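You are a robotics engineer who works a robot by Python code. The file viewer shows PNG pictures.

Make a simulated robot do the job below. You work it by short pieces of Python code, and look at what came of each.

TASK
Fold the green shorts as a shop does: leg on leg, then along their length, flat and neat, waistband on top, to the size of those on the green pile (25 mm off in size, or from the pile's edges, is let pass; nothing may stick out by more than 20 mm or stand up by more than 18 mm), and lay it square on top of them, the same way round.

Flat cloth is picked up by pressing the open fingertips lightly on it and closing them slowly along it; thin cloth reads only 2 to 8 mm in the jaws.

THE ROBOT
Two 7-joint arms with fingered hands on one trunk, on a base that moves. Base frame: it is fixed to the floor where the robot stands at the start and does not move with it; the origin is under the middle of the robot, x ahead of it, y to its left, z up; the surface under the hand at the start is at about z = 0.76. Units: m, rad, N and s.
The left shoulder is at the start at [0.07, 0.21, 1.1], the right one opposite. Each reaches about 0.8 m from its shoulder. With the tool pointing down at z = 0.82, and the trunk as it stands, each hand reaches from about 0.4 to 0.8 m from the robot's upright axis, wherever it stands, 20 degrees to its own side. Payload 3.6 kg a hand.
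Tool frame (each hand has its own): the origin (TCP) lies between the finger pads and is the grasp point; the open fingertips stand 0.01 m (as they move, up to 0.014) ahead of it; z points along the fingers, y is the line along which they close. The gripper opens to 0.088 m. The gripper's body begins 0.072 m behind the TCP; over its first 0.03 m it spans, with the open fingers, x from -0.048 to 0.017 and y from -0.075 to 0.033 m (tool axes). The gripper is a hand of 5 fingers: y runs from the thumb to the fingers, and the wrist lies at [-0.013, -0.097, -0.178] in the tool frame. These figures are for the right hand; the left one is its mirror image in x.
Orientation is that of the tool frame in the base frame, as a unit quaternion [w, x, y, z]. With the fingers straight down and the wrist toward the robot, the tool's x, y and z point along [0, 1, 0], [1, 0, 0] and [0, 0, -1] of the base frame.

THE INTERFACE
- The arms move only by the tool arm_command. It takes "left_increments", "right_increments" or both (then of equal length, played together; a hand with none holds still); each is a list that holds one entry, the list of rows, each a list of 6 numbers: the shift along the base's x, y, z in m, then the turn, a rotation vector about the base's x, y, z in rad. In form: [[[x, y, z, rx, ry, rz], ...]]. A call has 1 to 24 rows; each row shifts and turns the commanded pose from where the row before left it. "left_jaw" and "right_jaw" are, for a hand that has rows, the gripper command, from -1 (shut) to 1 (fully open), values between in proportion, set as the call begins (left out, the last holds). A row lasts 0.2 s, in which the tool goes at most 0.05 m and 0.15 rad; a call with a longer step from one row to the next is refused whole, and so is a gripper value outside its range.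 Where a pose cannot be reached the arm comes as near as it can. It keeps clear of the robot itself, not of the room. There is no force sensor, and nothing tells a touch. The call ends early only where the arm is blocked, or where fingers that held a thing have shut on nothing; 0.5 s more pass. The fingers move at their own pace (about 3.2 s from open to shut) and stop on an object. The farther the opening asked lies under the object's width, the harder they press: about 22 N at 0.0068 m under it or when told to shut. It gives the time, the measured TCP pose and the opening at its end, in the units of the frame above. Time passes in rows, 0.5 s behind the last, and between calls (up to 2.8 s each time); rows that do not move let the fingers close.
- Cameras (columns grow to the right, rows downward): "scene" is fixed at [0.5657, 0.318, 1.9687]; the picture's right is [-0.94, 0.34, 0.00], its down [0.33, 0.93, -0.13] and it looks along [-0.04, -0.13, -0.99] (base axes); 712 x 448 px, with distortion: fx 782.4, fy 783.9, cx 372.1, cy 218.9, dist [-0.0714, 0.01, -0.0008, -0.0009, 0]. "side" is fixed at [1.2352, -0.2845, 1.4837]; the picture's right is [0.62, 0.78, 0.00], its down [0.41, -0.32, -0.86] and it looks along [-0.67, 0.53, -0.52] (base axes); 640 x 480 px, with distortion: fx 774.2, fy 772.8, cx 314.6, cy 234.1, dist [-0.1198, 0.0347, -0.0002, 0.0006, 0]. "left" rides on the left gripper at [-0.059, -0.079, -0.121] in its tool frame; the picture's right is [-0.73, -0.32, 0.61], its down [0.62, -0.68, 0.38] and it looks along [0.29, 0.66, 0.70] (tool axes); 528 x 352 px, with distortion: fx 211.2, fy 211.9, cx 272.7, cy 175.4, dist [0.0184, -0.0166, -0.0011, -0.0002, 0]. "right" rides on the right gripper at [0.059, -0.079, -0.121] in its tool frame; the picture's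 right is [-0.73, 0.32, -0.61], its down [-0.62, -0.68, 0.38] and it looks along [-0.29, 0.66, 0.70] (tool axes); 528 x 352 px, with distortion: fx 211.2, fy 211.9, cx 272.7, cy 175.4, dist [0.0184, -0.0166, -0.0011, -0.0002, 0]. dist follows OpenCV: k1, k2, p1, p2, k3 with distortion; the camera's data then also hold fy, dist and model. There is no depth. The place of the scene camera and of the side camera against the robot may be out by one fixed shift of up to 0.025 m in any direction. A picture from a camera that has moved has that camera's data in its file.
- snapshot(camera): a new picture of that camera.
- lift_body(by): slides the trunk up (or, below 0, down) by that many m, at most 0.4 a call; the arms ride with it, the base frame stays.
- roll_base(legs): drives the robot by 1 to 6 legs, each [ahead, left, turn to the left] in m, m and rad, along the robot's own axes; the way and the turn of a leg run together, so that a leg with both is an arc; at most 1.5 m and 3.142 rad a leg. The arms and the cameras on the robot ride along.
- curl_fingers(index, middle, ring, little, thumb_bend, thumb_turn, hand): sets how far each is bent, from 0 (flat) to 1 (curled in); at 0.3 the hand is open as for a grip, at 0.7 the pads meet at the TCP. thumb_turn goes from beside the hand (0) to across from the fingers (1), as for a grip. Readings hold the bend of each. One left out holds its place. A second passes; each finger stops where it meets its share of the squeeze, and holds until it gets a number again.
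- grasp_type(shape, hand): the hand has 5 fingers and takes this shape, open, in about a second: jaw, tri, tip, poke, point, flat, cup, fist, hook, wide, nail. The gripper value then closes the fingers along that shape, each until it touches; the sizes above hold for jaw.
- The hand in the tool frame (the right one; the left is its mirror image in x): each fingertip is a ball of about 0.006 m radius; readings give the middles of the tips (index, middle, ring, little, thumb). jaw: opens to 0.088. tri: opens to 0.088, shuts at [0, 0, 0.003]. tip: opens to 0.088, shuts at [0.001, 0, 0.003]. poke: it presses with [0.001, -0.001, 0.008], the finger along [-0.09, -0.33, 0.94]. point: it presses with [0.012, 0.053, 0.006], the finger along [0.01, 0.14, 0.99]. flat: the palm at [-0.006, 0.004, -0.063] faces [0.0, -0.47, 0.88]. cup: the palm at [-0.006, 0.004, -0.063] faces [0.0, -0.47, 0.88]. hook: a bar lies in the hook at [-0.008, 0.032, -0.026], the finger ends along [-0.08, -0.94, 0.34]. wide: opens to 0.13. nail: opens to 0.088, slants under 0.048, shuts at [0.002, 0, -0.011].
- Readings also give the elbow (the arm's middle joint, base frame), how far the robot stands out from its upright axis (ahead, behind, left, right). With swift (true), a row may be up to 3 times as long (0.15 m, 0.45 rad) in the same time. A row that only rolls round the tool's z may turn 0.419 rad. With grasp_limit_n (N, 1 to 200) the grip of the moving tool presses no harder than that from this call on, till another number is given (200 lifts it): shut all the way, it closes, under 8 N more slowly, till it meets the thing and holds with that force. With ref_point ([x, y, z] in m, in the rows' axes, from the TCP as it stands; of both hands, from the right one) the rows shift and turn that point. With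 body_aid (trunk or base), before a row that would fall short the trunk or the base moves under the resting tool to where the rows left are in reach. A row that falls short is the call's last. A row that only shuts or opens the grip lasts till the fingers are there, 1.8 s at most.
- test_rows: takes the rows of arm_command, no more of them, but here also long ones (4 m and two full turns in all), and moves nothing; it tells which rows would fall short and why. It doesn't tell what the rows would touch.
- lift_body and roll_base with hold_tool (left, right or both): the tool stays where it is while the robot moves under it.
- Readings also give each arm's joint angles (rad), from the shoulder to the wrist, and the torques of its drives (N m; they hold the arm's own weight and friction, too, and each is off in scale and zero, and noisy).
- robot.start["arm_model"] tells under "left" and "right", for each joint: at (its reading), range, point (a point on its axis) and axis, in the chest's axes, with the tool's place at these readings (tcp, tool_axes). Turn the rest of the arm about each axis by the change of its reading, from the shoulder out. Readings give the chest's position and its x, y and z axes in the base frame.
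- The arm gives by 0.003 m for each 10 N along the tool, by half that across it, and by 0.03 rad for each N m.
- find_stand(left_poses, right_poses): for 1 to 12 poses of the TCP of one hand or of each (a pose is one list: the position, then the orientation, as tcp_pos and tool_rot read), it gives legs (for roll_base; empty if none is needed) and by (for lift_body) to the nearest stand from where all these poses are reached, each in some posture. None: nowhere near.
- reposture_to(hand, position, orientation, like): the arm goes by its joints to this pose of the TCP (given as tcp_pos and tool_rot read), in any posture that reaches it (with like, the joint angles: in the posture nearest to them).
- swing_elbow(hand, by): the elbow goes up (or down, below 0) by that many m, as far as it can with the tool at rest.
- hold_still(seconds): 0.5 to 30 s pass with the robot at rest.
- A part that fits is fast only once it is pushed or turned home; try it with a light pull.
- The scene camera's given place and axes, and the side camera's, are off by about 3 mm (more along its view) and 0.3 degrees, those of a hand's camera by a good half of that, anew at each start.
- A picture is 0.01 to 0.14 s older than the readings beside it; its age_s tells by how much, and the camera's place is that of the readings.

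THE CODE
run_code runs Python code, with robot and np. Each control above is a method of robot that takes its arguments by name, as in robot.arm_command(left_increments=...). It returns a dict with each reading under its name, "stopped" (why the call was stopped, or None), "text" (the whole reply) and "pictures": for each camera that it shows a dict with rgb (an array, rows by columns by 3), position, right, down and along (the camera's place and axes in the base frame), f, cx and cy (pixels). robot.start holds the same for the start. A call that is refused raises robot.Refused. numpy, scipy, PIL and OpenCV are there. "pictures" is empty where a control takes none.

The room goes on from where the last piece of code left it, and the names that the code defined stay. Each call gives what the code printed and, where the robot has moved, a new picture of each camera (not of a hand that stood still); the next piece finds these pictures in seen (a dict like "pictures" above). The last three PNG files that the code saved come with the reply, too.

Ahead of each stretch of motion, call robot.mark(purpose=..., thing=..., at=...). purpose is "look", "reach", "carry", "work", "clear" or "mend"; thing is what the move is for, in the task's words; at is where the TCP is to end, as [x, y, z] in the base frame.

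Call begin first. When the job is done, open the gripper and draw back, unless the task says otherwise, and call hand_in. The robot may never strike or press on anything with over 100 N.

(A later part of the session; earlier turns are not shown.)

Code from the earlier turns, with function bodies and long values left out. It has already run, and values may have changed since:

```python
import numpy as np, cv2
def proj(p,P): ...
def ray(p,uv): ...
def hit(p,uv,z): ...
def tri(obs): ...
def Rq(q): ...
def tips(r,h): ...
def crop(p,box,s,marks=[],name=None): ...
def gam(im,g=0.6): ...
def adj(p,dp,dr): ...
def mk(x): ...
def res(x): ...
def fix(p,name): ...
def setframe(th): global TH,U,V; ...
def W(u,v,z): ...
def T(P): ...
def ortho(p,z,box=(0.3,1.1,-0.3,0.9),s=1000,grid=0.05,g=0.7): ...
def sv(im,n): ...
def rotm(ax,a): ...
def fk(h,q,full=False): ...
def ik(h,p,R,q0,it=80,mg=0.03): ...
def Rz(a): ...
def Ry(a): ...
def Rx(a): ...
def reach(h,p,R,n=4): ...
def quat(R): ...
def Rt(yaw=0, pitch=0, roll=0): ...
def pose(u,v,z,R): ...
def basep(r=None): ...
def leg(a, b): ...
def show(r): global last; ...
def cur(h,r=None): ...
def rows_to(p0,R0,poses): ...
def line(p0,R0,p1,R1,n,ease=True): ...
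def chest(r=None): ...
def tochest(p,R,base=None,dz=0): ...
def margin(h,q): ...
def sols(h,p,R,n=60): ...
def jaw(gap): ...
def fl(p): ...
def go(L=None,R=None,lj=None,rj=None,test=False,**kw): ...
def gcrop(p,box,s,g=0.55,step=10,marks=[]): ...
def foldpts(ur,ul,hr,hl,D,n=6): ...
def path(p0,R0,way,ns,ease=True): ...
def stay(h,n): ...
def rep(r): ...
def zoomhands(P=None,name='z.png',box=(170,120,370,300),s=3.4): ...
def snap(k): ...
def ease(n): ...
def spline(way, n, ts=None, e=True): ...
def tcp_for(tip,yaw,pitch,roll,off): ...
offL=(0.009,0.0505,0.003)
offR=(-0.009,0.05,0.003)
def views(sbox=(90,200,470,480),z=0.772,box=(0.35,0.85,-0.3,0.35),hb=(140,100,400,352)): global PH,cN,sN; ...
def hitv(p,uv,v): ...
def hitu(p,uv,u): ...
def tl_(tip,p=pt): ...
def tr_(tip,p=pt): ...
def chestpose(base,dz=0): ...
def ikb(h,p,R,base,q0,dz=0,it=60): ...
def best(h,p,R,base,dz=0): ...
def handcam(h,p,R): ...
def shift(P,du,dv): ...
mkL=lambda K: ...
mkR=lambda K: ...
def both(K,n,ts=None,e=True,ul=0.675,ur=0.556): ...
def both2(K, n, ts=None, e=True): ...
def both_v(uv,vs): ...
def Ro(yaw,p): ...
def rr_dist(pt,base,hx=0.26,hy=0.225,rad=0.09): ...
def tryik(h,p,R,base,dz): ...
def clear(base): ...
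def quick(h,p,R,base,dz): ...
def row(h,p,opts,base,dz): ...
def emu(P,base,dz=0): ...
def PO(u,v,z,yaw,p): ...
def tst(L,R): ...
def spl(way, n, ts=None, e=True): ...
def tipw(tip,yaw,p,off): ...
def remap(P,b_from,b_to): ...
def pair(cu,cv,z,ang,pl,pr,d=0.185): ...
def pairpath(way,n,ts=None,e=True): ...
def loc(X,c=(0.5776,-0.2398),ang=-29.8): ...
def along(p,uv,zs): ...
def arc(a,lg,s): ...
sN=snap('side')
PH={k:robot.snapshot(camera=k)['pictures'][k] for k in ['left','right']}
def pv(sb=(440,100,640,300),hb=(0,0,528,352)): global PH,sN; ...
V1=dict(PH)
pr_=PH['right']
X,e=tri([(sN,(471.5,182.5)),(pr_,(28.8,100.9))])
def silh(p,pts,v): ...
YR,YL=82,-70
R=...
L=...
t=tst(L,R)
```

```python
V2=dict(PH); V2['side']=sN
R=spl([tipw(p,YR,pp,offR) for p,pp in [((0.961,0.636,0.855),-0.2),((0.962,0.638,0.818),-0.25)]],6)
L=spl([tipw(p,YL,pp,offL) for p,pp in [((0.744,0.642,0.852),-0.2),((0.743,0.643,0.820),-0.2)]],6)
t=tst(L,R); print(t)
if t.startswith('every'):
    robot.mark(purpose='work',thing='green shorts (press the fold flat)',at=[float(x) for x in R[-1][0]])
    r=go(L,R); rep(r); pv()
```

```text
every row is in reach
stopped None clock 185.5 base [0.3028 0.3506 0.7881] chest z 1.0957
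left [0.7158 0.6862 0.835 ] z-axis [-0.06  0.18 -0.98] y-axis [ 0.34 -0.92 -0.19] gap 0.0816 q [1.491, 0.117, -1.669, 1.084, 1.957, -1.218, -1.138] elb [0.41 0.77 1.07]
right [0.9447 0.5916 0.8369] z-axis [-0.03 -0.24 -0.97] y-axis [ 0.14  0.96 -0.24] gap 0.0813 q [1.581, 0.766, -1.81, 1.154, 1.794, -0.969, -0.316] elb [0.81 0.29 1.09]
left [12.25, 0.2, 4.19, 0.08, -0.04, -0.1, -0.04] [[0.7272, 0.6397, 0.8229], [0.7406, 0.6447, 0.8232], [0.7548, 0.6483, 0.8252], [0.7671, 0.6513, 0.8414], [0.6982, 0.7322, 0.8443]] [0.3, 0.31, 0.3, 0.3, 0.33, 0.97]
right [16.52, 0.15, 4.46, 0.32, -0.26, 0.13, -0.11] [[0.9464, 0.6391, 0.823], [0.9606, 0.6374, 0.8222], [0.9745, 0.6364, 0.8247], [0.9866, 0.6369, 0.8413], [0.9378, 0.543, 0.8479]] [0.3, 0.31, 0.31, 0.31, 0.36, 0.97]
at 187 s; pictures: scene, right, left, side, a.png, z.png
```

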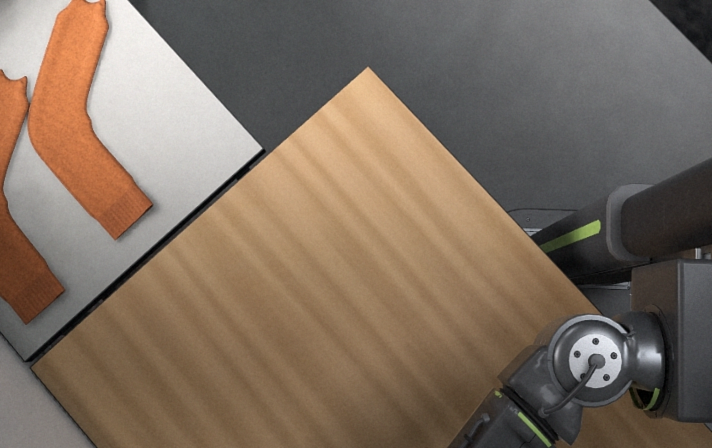

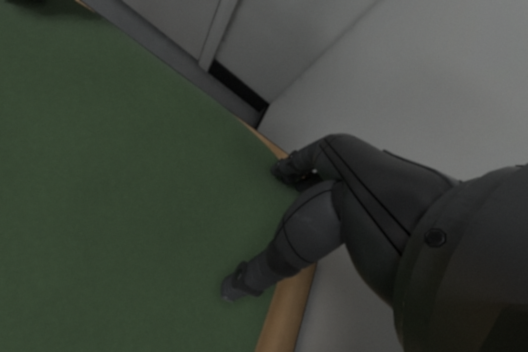

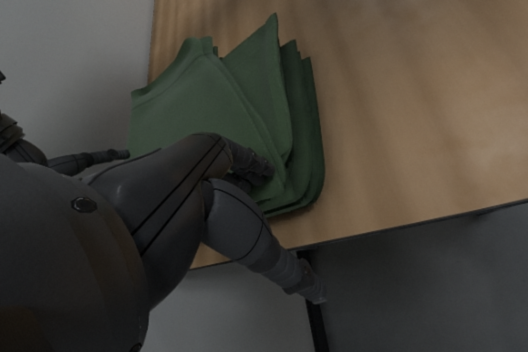

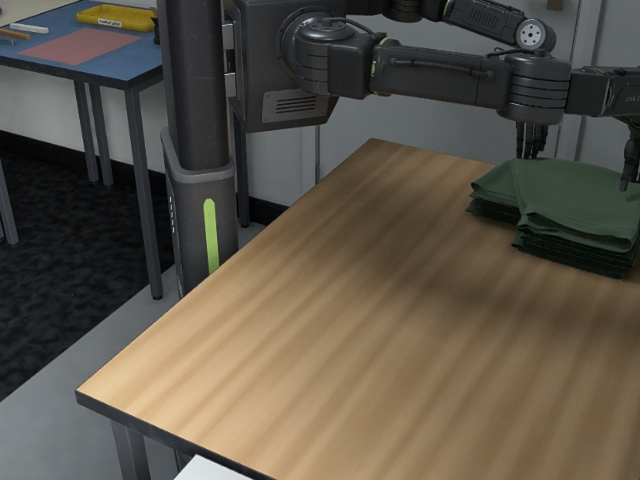

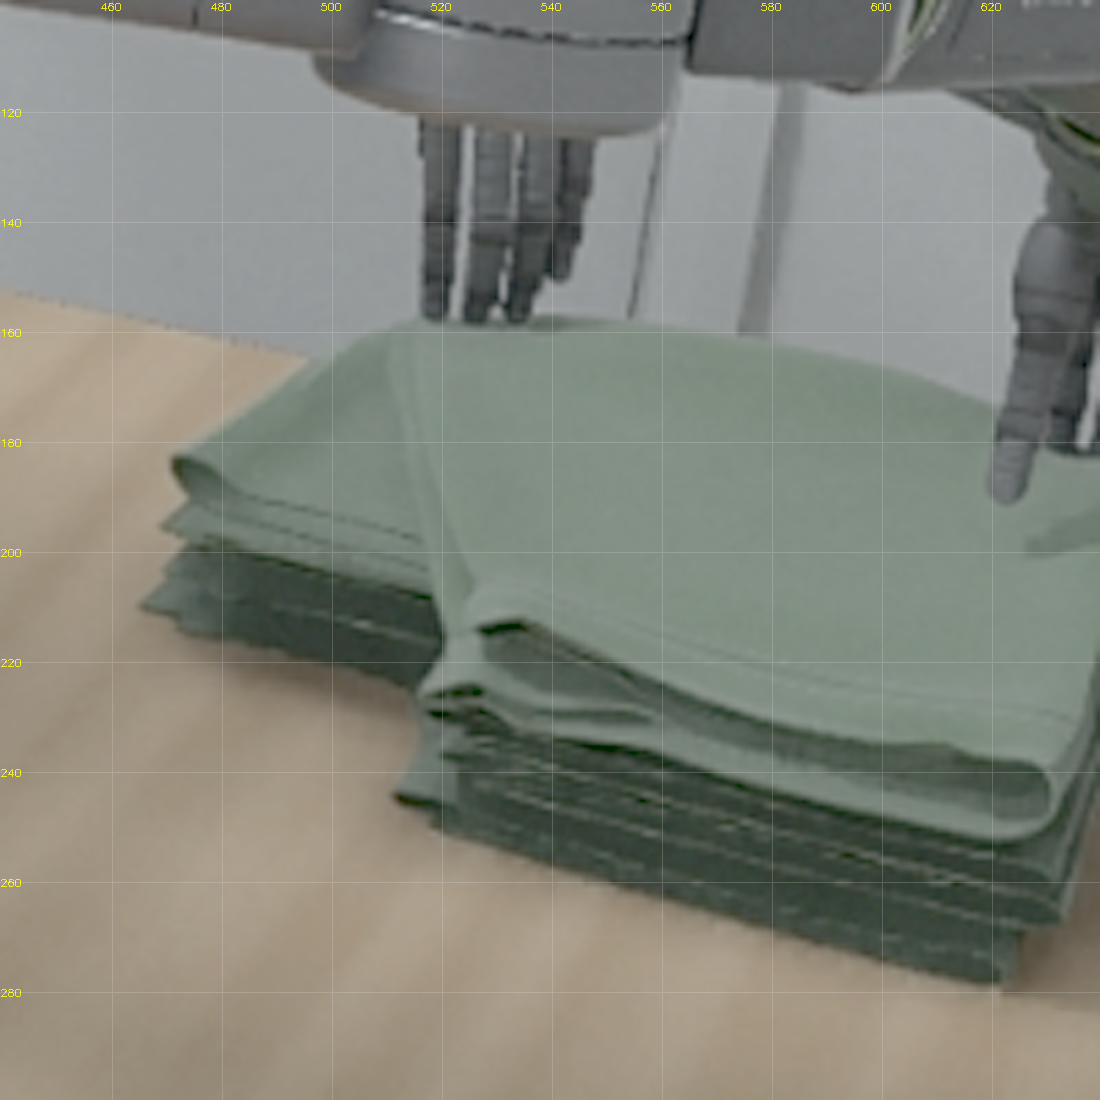

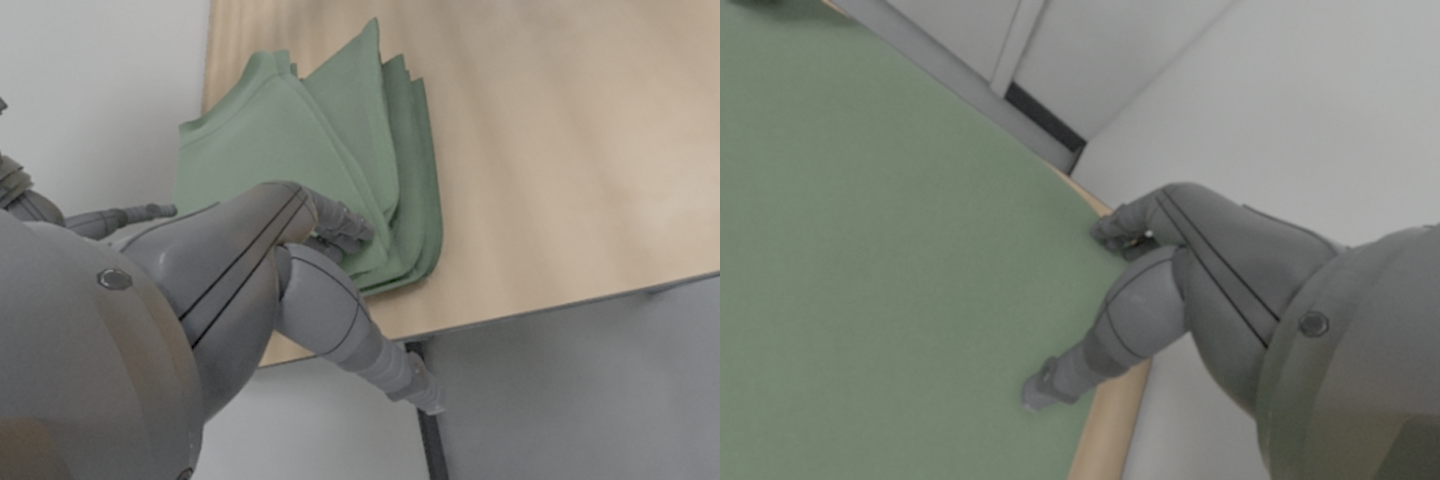

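```python
R=spl([tipw(p,YR,pp,offR) for p,pp in [((0.962,0.638,0.818),-0.25),((0.958,0.638,0.852),-0.24),((0.93,0.638,0.862),-0.24),((0.91,0.639,0.855),-0.25)]],8,[0,0.4,0.72,1])
L=spl([tipw(p,YL,pp,offL) for p,pp in [((0.743,0.643,0.820),-0.2),((0.746,0.643,0.85),-0.2),((0.772,0.642,0.859),-0.2),((0.79,0.642,0.852),-0.2)]],8,[0,0.4,0.72,1])
t=tst(L,R); print(t)
def silline(p,x0=505,x1=640,y0=135,y1=200):
    im=p['rgb'].astype(float); g=im[...,1]-(im[...,0]+im[...,2])/2
    out=[]
    for x in range(x0,x1,8):
        c=cv2.GaussianBlur(g,(3,3),0)[y0:y1,x]; k=np.where(c>7)[0]
        if len(k) and k[0]>0:
            k=k[0]; y=y0+k-1+(7-c[k-1])/(c[k]-c[k-1]); q=hitv(p,(x,y),0.64); out.append((round(q[0],3),round(q[2],4)))
    return out
if t.startswith('every'):
    robot.mark(purpose='work',thing='green shorts (press the fold flat)',at=[float(x) for x in R[-1][0]])
    r=go(L,R); rep(r); pv()
    print(np.array(silline(V2['side'])).T.tolist()); print(np.array(silline(sN)).T.tolist())
```

```text
every row is in reach
stopped None clock 191.1 base [0.3028 0.3506 0.7881] chest z 1.0953
left [0.7629 0.6853 0.8648] z-axis [-0.06  0.19 -0.98] y-axis [ 0.34 -0.92 -0.2 ] gap 0.0867 q [1.525, -0.108, -1.625, 0.691, 2.002, -1.353, -1.272] elb [0.46 0.72 1.08]
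right [0.8924 0.5931 0.8717] z-axis [-0.03 -0.24 -0.97] y-axis [ 0.13  0.96 -0.25] gap 0.0811 q [1.709, 0.834, -1.866, 1.438, 1.717, -0.997, -0.075] elb [0.81 0.26 1.12]
left [15.01, -0.59, 4.53, -0.33, 0.29, 0.13, -0.02] [[0.7742, 0.6388, 0.8525], [0.7879, 0.6428, 0.8504], [0.8018, 0.6474, 0.8546], [0.8142, 0.6503, 0.8707], [0.7455, 0.7312, 0.8744]] [0.3, 0.3, 0.3, 0.3, 0.3, 0.97]
right [19.59, -0.21, 7.62, -0.1, -0.07, 0.22, -0.12] [[0.8934, 0.6368, 0.8574], [0.9084, 0.6395, 0.8567], [0.9221, 0.6379, 0.859], [0.9343, 0.6386, 0.8754], [0.8856, 0.5446, 0.8832]] [0.32, 0.3, 0.3, 0.31, 0.36, 0.97]
[[0.697, 0.712, 0.726, 0.742, 0.758, 0.774, 0.789, 0.804, 0.82, 0.835, 0.85, 0.865, 0.88, 0.894, 0.909, 0.927, 0.938], [0.8087, 0.825, 0.8383, 0.8369, 0.8354, 0.8348, 0.8363, 0.8371, 0.838, 0.8387, 0.84, 0.8406, 0.8416, 0.8426, 0.8442, 0.8264, 0.8446]]
[[0.697, 0.712, 0.727, 0.743, 0.758, 0.774, 0.789, 0.805, 0.82, 0.835, 0.85, 0.865, 0.88, 0.895, 0.91, 0.925, 0.94], [0.8085, 0.8228, 0.8312, 0.8323, 0.8338, 0.8345, 0.8347, 0.835, 0.836, 0.8385, 0.8395, 0.8382, 0.8393, 0.8388, 0.8367, 0.8356, 0.8347]]
at 192 s; pictures: scene, right, left, side, a.png, z.png
```

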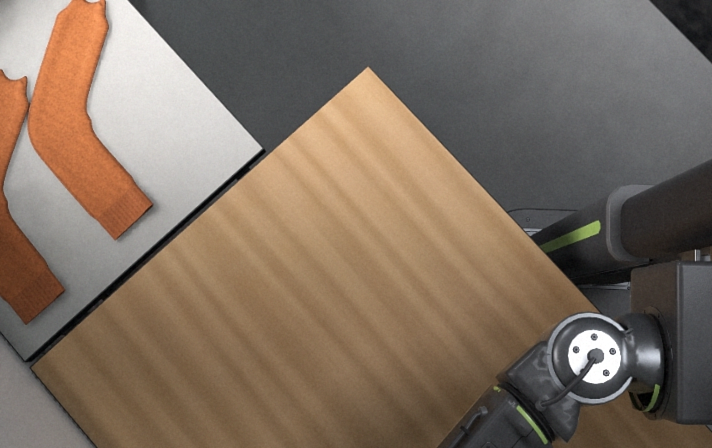

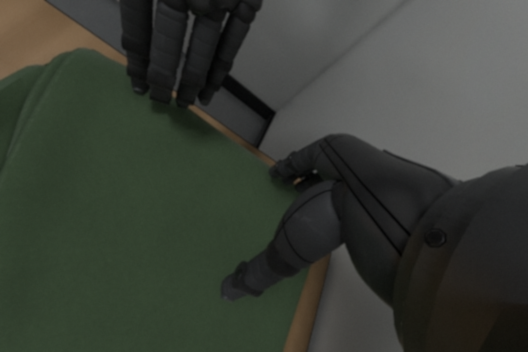

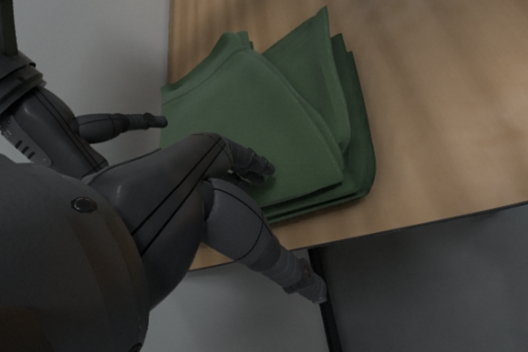

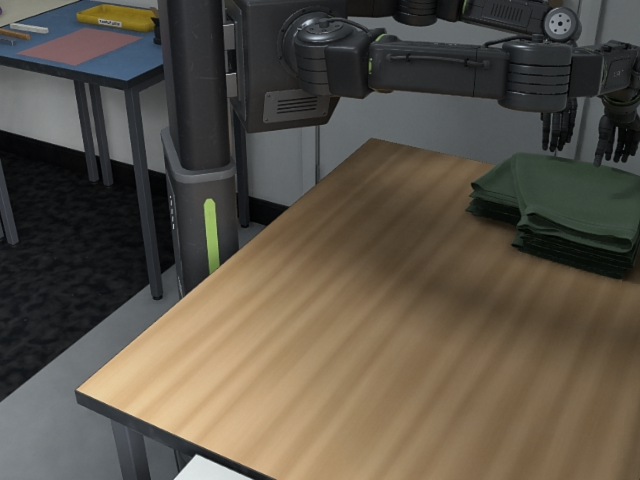

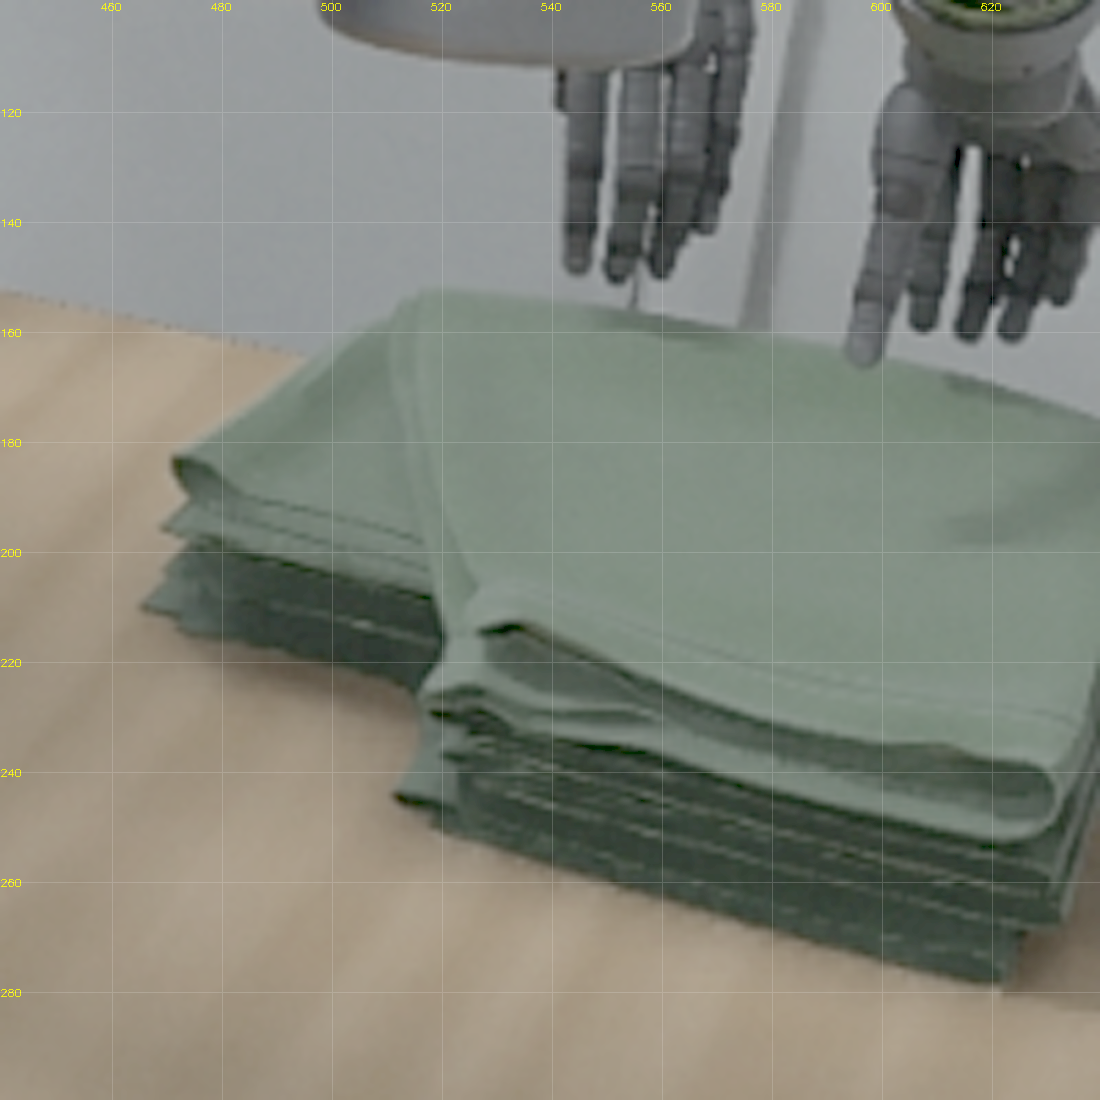

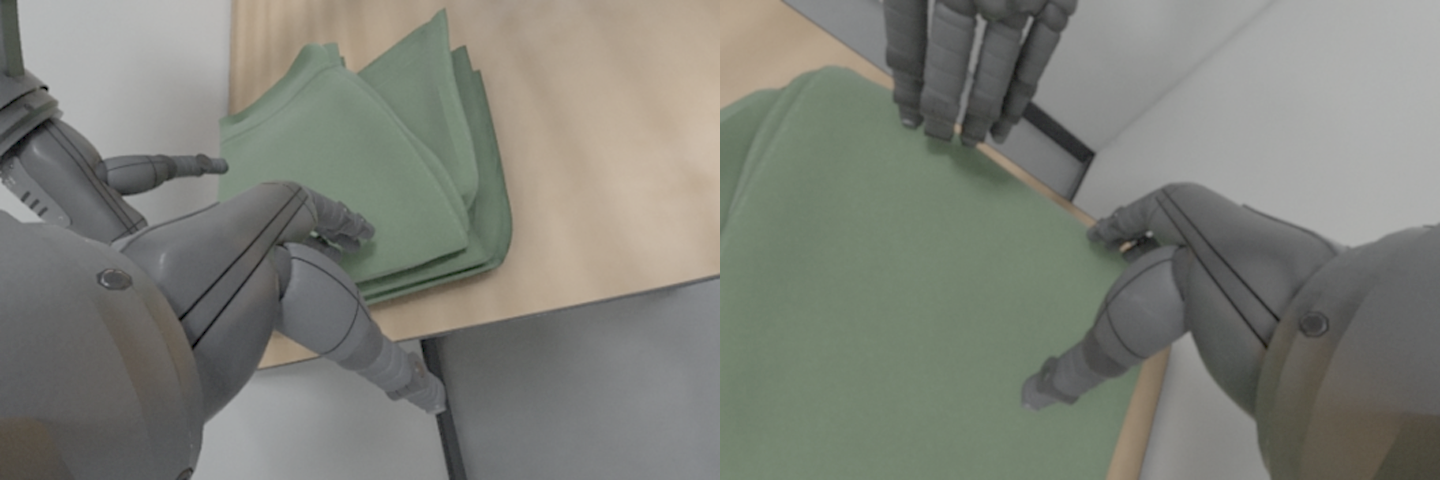

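```python
def tp(p,y,pp,o): return tipw(p,y,pp,o)
R=spl([tp((0.91,0.639,0.855),YR,-0.25,offR),tp((0.906,0.640,0.818),YR,-0.25,offR)],5); R+=[R[-1]]*3
L=spl([tp((0.79,0.642,0.852),YL,-0.2,offL),tp((0.792,0.642,0.819),YL,-0.2,offL)],5); L+=[L[-1]]*3
R+=spl([tp(p,YR,-0.25,offR) for p in [(0.906,0.640,0.818),(0.902,0.64,0.85),(0.88,0.64,0.858),(0.856,0.641,0.848),(0.853,0.641,0.818)]],13,[0,0.25,0.5,0.75,1]); R+=[R[-1]]*3
L+=spl([tp((0.792,0.642,0.819),YL,-0.2,offL),tp((0.785,0.642,0.858),YL,-0.2,offL),tp((0.73,0.60,0.90),-45,-0.25,offL),tp((0.67,0.52,0.905),-10,-0.3,offL)],16,[0,0.2,0.55,1])
t=tst(L,R); print(t)
if t.startswith('every'):
    robot.mark(purpose='work',thing='green shorts (press the fold flat)',at=[float(x) for x in R[-1][0]])
    r=go(L,R); rep(r); pv()
    print(np.array(silline(sN)).T.tolist())
```

```text
every row is in reach
stopped None clock 199.9 base [0.3028 0.3506 0.7881] chest z 1.0964
left [0.6191 0.5206 0.9229] z-axis [-0.29  0.06 -0.96] y-axis [ 0.94 -0.17 -0.29] gap 0.0865 q [2.023, 0.093, -1.868, 1.981, 1.606, -0.955, 0.932] elb [0.4  0.75 1.22]
right [0.8358 0.596  0.8371] z-axis [-0.03 -0.23 -0.97] y-axis [ 0.13  0.96 -0.23] gap 0.0813 q [1.676, 0.848, -1.913, 1.646, 1.548, -0.897, 0.169] elb [0.81 0.26 1.11]
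left [10.86, 1.77, 6.06, -2.01, -0.13, 0.13, -0.02] [[0.6635, 0.5072, 0.9061], [0.6669, 0.5212, 0.9055], [0.6699, 0.5355, 0.9083], [0.6755, 0.5472, 0.924], [0.5717, 0.5285, 0.9372]] [0.3, 0.3, 0.3, 0.3, 0.3, 0.97]
right [15.07, 0.17, 4.08, 0.97, -0.24, -0.14, -0.07] [[0.837, 0.6434, 0.824], [0.8518, 0.6419, 0.8224], [0.8655, 0.641, 0.825], [0.8776, 0.6415, 0.8415], [0.8289, 0.5474, 0.848]] [0.31, 0.31, 0.3, 0.31, 0.36, 0.97]
[[0.698, 0.713, 0.727, 0.743, 0.759, 0.774, 0.79, 0.811, 0.822, 0.838, 0.854, 0.869, 0.882, 0.897, 0.911, 0.926, 0.94], [0.8067, 0.8174, 0.8277, 0.8281, 0.8295, 0.8314, 0.8309, 0.797, 0.8245, 0.8188, 0.8163, 0.819, 0.8262, 0.8299, 0.8324, 0.8337, 0.8347]]
at 201 s; pictures: scene, right, left, side, a.png, z.png
```

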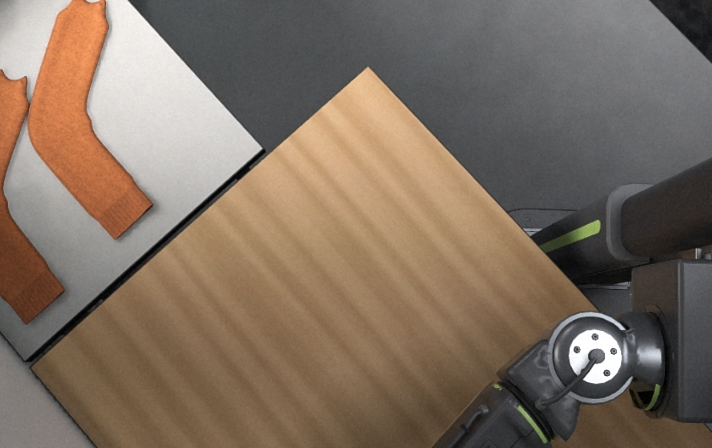

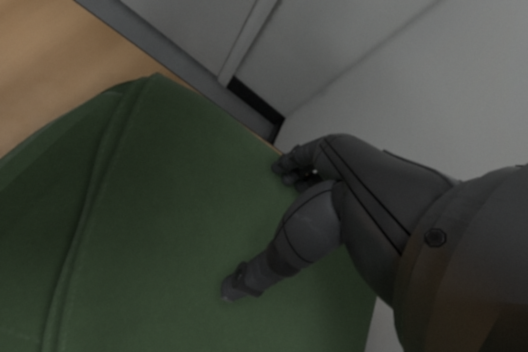

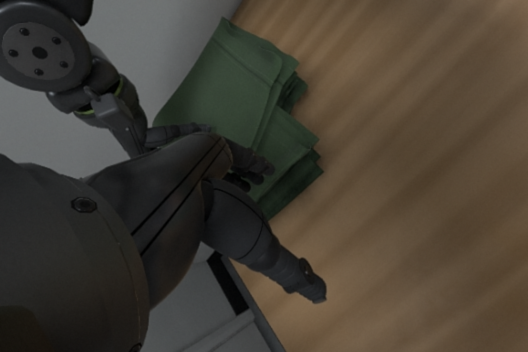

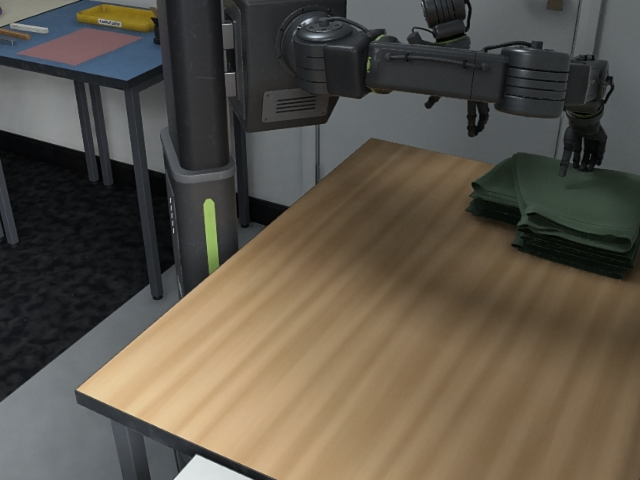

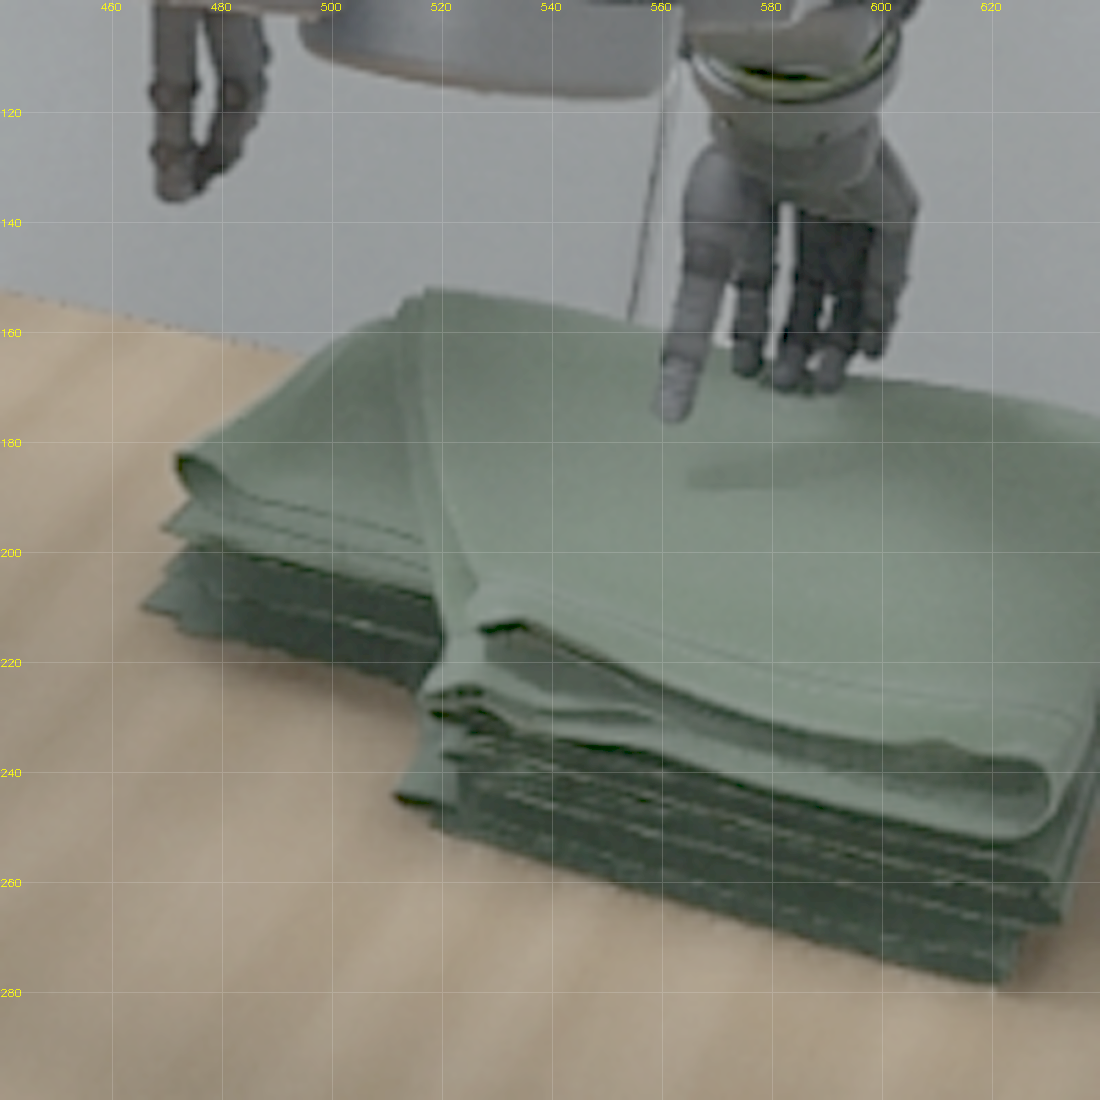

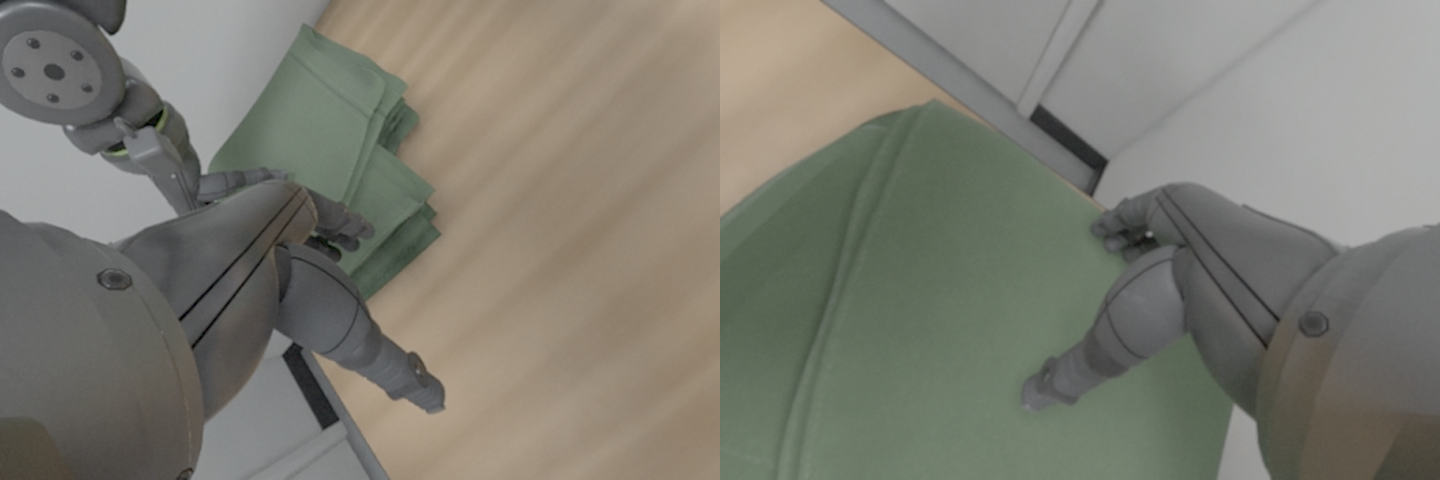

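```python
R=spl([tp((0.853,0.641,0.818),YR,-0.25,offR),tp((0.854,0.637,0.86),YR,-0.25,offR),tp((0.872,0.54,0.90),80,-0.25,offR),tp((0.89,0.43,0.905),78,-0.25,offR)],12,[0,0.22,0.6,1])
t=tst(None,R); print(t)
if t.startswith('every'):
    robot.mark(purpose='clear',thing='green shorts on the pile',at=[float(x) for x in R[-1][0]])
    r=go(None,R); rep(r); pv()
    print(np.array(silline(sN)).T.tolist())
    sv(gam(gcrop(PH['left'],(120,0,350,240),4.6,step=20),0.55),'z.png')
    sv(gam(gcrop(PH['right'],(40,0,380,280),3.8,step=20),0.55),'z2.png')
```

```text
every row is in reach
stopped None clock 206.9 base [0.3028 0.3506 0.7881] chest z 1.0959
left [0.6195 0.5208 0.9223] z-axis [-0.29  0.05 -0.96] y-axis [ 0.94 -0.17 -0.29] gap 0.0865 q [2.023, 0.096, -1.868, 1.983, 1.606, -0.955, 0.93] elb [0.4  0.75 1.22]
right [0.8694 0.3848 0.9217] z-axis [-0.05 -0.24 -0.97] y-axis [ 0.2   0.95 -0.25] gap 0.0819 q [1.885, 1.524, -1.817, 1.986, 1.648, -1.232, -0.117] elb [0.75 0.07 1.1 ]
left [11.11, 2.26, 5.83, -2.02, -0.22, 0.17, 0.02] [[0.6638, 0.5072, 0.9055], [0.6672, 0.5212, 0.9048], [0.6703, 0.5355, 0.9076], [0.6759, 0.5472, 0.9233], [0.5721, 0.5288, 0.9366]] [0.3, 0.3, 0.3, 0.3, 0.3, 0.97]
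right [10.31, -1.35, 7.4, 0.84, -0.14, 0.16, -0.07] [[0.8741, 0.4317, 0.9079], [0.8877, 0.43, 0.9063], [0.9023, 0.4273, 0.909], [0.9144, 0.4271, 0.9255], [0.859, 0.337, 0.9333]] [0.3, 0.3, 0.3, 0.31, 0.36, 0.97]
[[0.698, 0.713, 0.727, 0.743, 0.758, 0.774, 0.789, 0.814, 0.822, 0.841, 0.851, 0.871, 0.884, 0.897, 0.911, 0.925, 0.94], [0.8052, 0.8168, 0.8278, 0.8297, 0.8318, 0.8328, 0.8341, 0.7778, 0.8216, 0.8032, 0.8333, 0.806, 0.8178, 0.8299, 0.8356, 0.836, 0.8354]]
at 208 s; pictures: scene, right, side, a.png, z.png, z2.png
```

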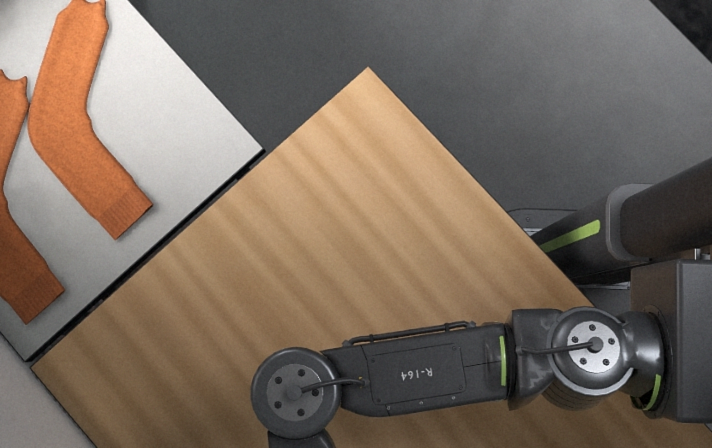

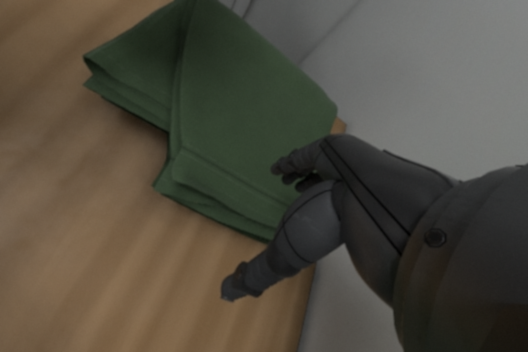

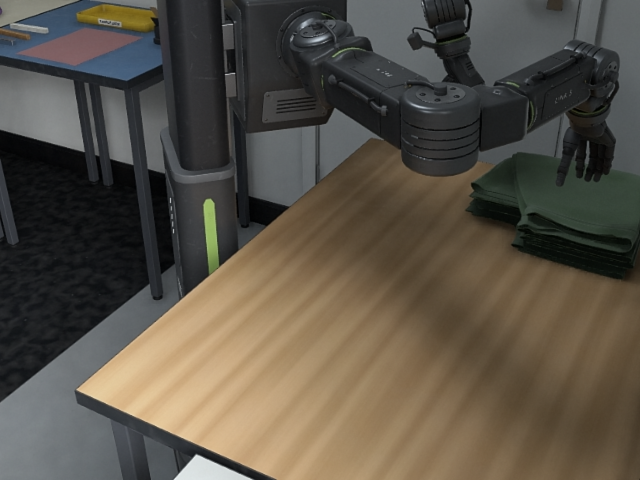

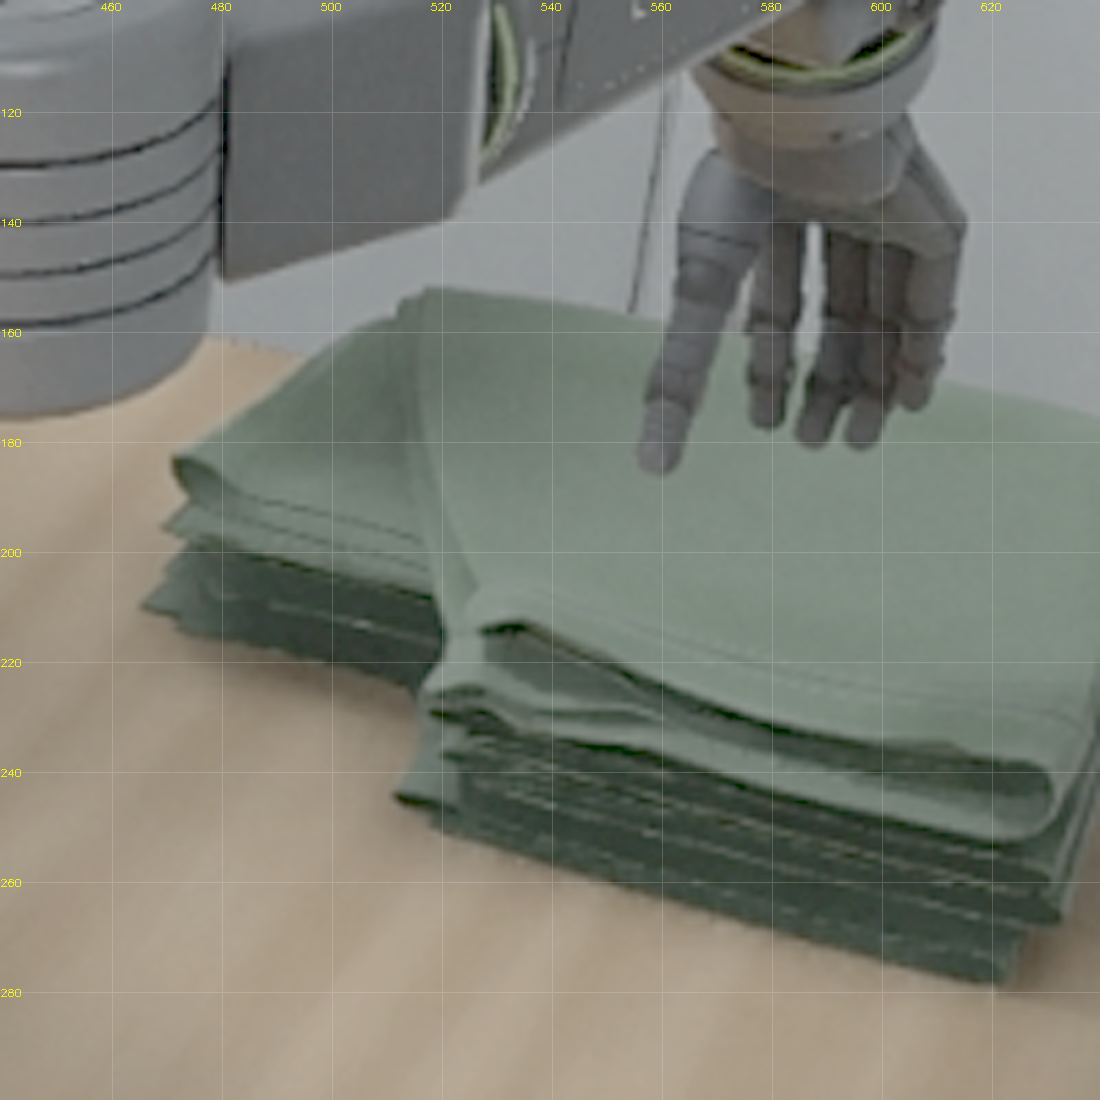

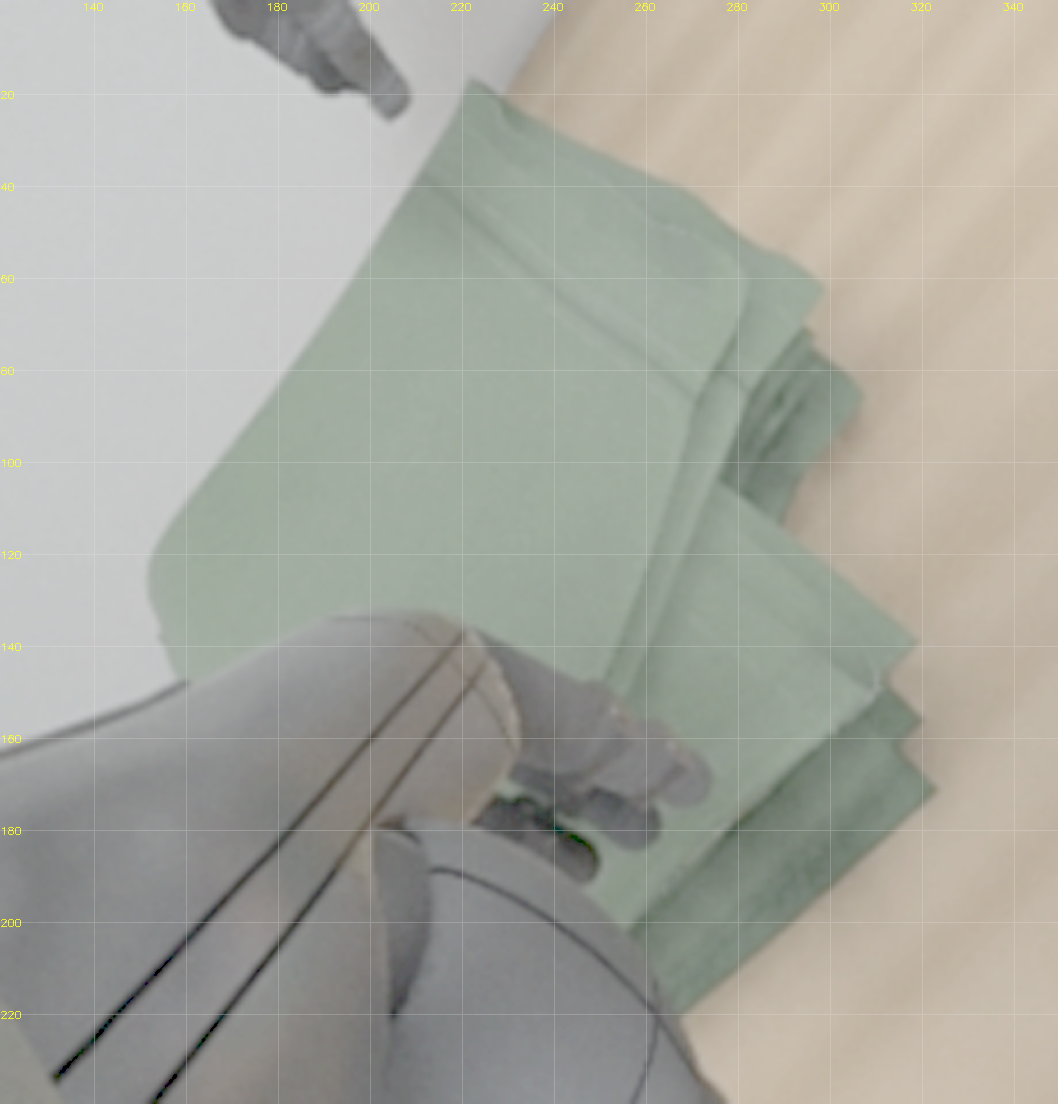

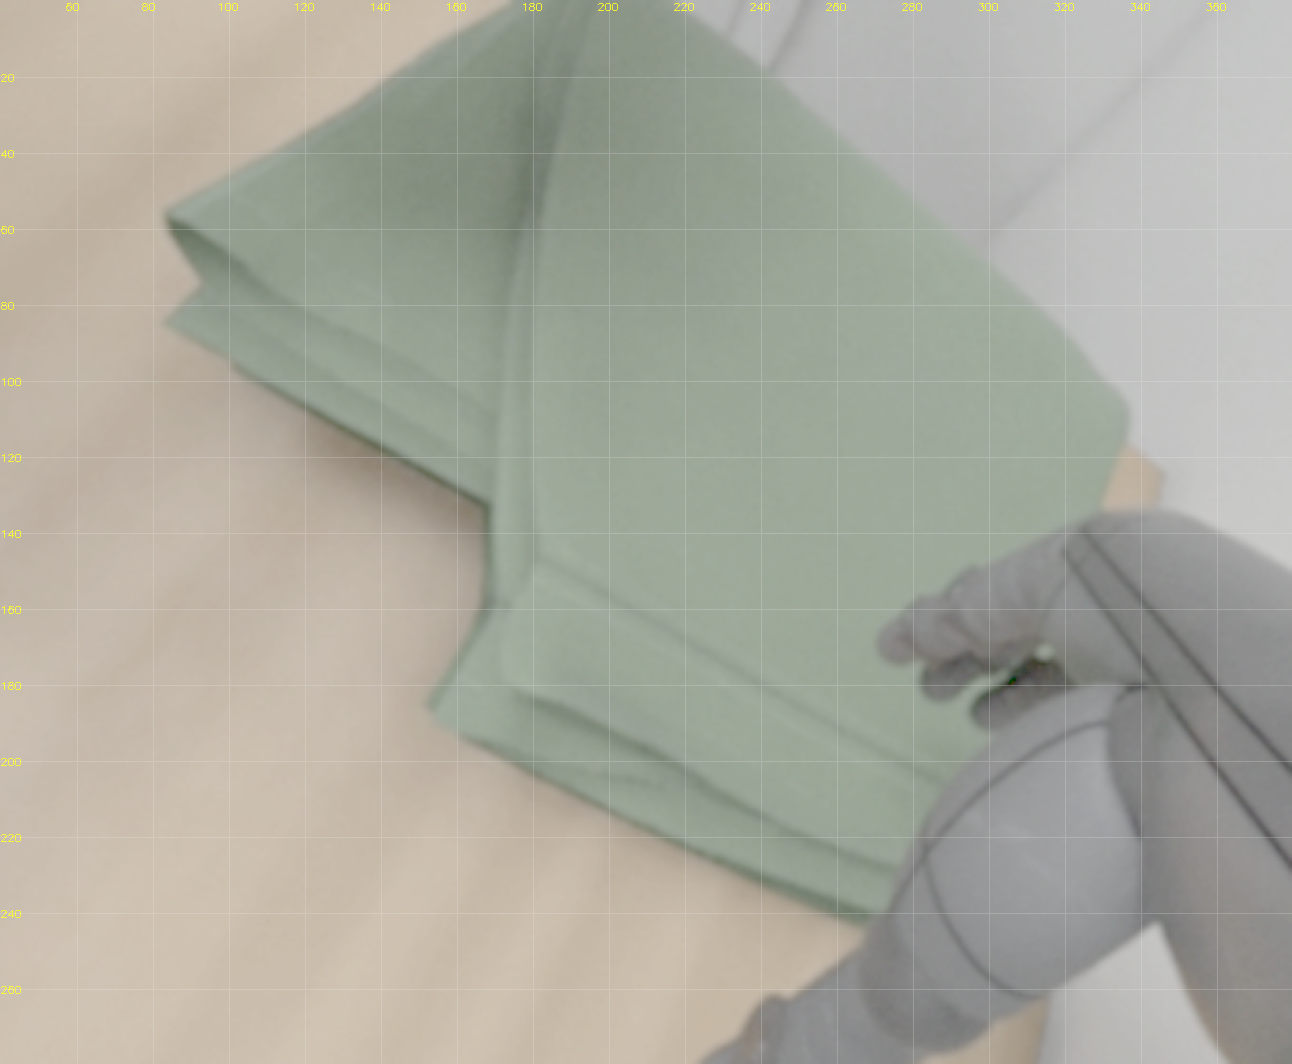

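```python
pl_=PH['left']; pr_=PH['right']; V4=dict(PH); V4['side']=sN
for nm,o in [('upper hem tip',[(pl_,(311,146)),(pr_,(83,55)),(sN,(471.3,182.7))]),('lower hem',[(pl_,(319,139)),(pr_,(83,85)),(sN,(468.7,195.5))]),
  ('waist top near',[(pl_,(282.5,60)),(pr_,(173,179))]),('waist top peak',[(pr_,(188,185)),(sN,(535,212.5))]),('waist low near',[(pl_,(299,62)),(pr_,(152,186)),(sN,(516,226))]),('waist far',[(pl_,(222.5,16.5)),(sN,(630,240))]),
  ('seam near',[(pl_,(271.5,87)),(pr_,(181,146))]),('fold far',[(pl_,(154,137)),(pr_,(337,107))]),('notch',[(pl_,(276.5,104)),(pr_,(169,132))])]:
    X,e=tri(o); print(nm,np.round(T(X),4),e)
for u in (0.965,0.975):
    print(u,[np.round(hitu(pl_,uv,u),4).tolist() for uv in [(222,17),(211,37),(200,53),(190,68),(180,83),(170,95),(160,108),(153,119),(152,128)]])
print('right fold',[np.round(hitv(pr_,uv,0.64),4).tolist() for uv in [(220,1),(240,17),(260,34),(280,51),(300,68),(315,82),(325,93),(337,107)]])
a=ortho(PH['left'],0.825,box=(0.62,1.05,0.33,0.72),s=1700,g=0.55); b=ortho(PH['right'],0.825,box=(0.62,1.05,0.33,0.72),s=1700,g=0.55)
sv(np.hstack([a,b]),'o.png')
```

```text
upper hem tip [0.6828 0.4699 0.8282] [array([-1.6,  0.2]), array([-3.1, -0.9]), array([0.3, 0.6])]
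lower hem [0.6879 0.4543 0.8094] [array([ 0.8, -0.6]), array([-3.2, -3.9]), array([1.8, 1.3])]
waist top near [0.8038 0.403  0.8244] [array([ 0.3, -0.1]), array([ 0.4, -0.2])]
waist top peak [0.8169 0.3998 0.8391] [array([-1.2, -0.2]), array([ 0.7, -0. ])]
waist low near [0.7898 0.3902 0.8106] [array([0.1, 0. ]), array([0.2, 0. ]), array([ 0. , -0.1])]
waist far [0.9725 0.3969 0.8317] [array([-0.4, -0.1]), array([-0.3,  0.3])]
seam near [0.7946 0.4403 0.8199] [array([ 0.2, -0.1]), array([ 0.3, -0.2])]
fold far [1.0008 0.6699 0.8014] [array([-0.,  0.]), array([-0.,  0.])]
notch [0.7769 0.4531 0.8091] [array([ 0.7, -0.3]), array([ 0.9, -0.5])]
0.965 [[0.965, 0.3991, 0.8356], [0.965, 0.4355, 0.8333], [0.965, 0.4686, 0.8346], [0.965, 0.5002, 0.8355], [0.965, 0.5329, 0.8363], [0.965, 0.5617, 0.8401], [0.965, 0.5927, 0.8429], [0.965, 0.6183, 0.8431], [0.965, 0.6364, 0.8357]]
0.975 [[0.975, 0.3973, 0.8299], [0.975, 0.4347, 0.8275], [0.975, 0.4686, 0.8289], [0.975, 0.501, 0.8298], [0.975, 0.5345, 0.8307], [0.975, 0.564, 0.8345], [0.975, 0.5958, 0.8375], [0.975, 0.6221, 0.8376], [0.975, 0.6406, 0.8301]]
right fold [[0.748, 0.64, 0.8337], [0.778, 0.64, 0.8351], [0.8109, 0.64, 0.8354], [0.8468, 0.64, 0.8358], [0.886, 0.64, 0.8363], [0.9195, 0.64, 0.8349], [0.946, 0.64, 0.8314], [0.982, 0.64, 0.8256]]
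at 208 s; pictures: o.png
```

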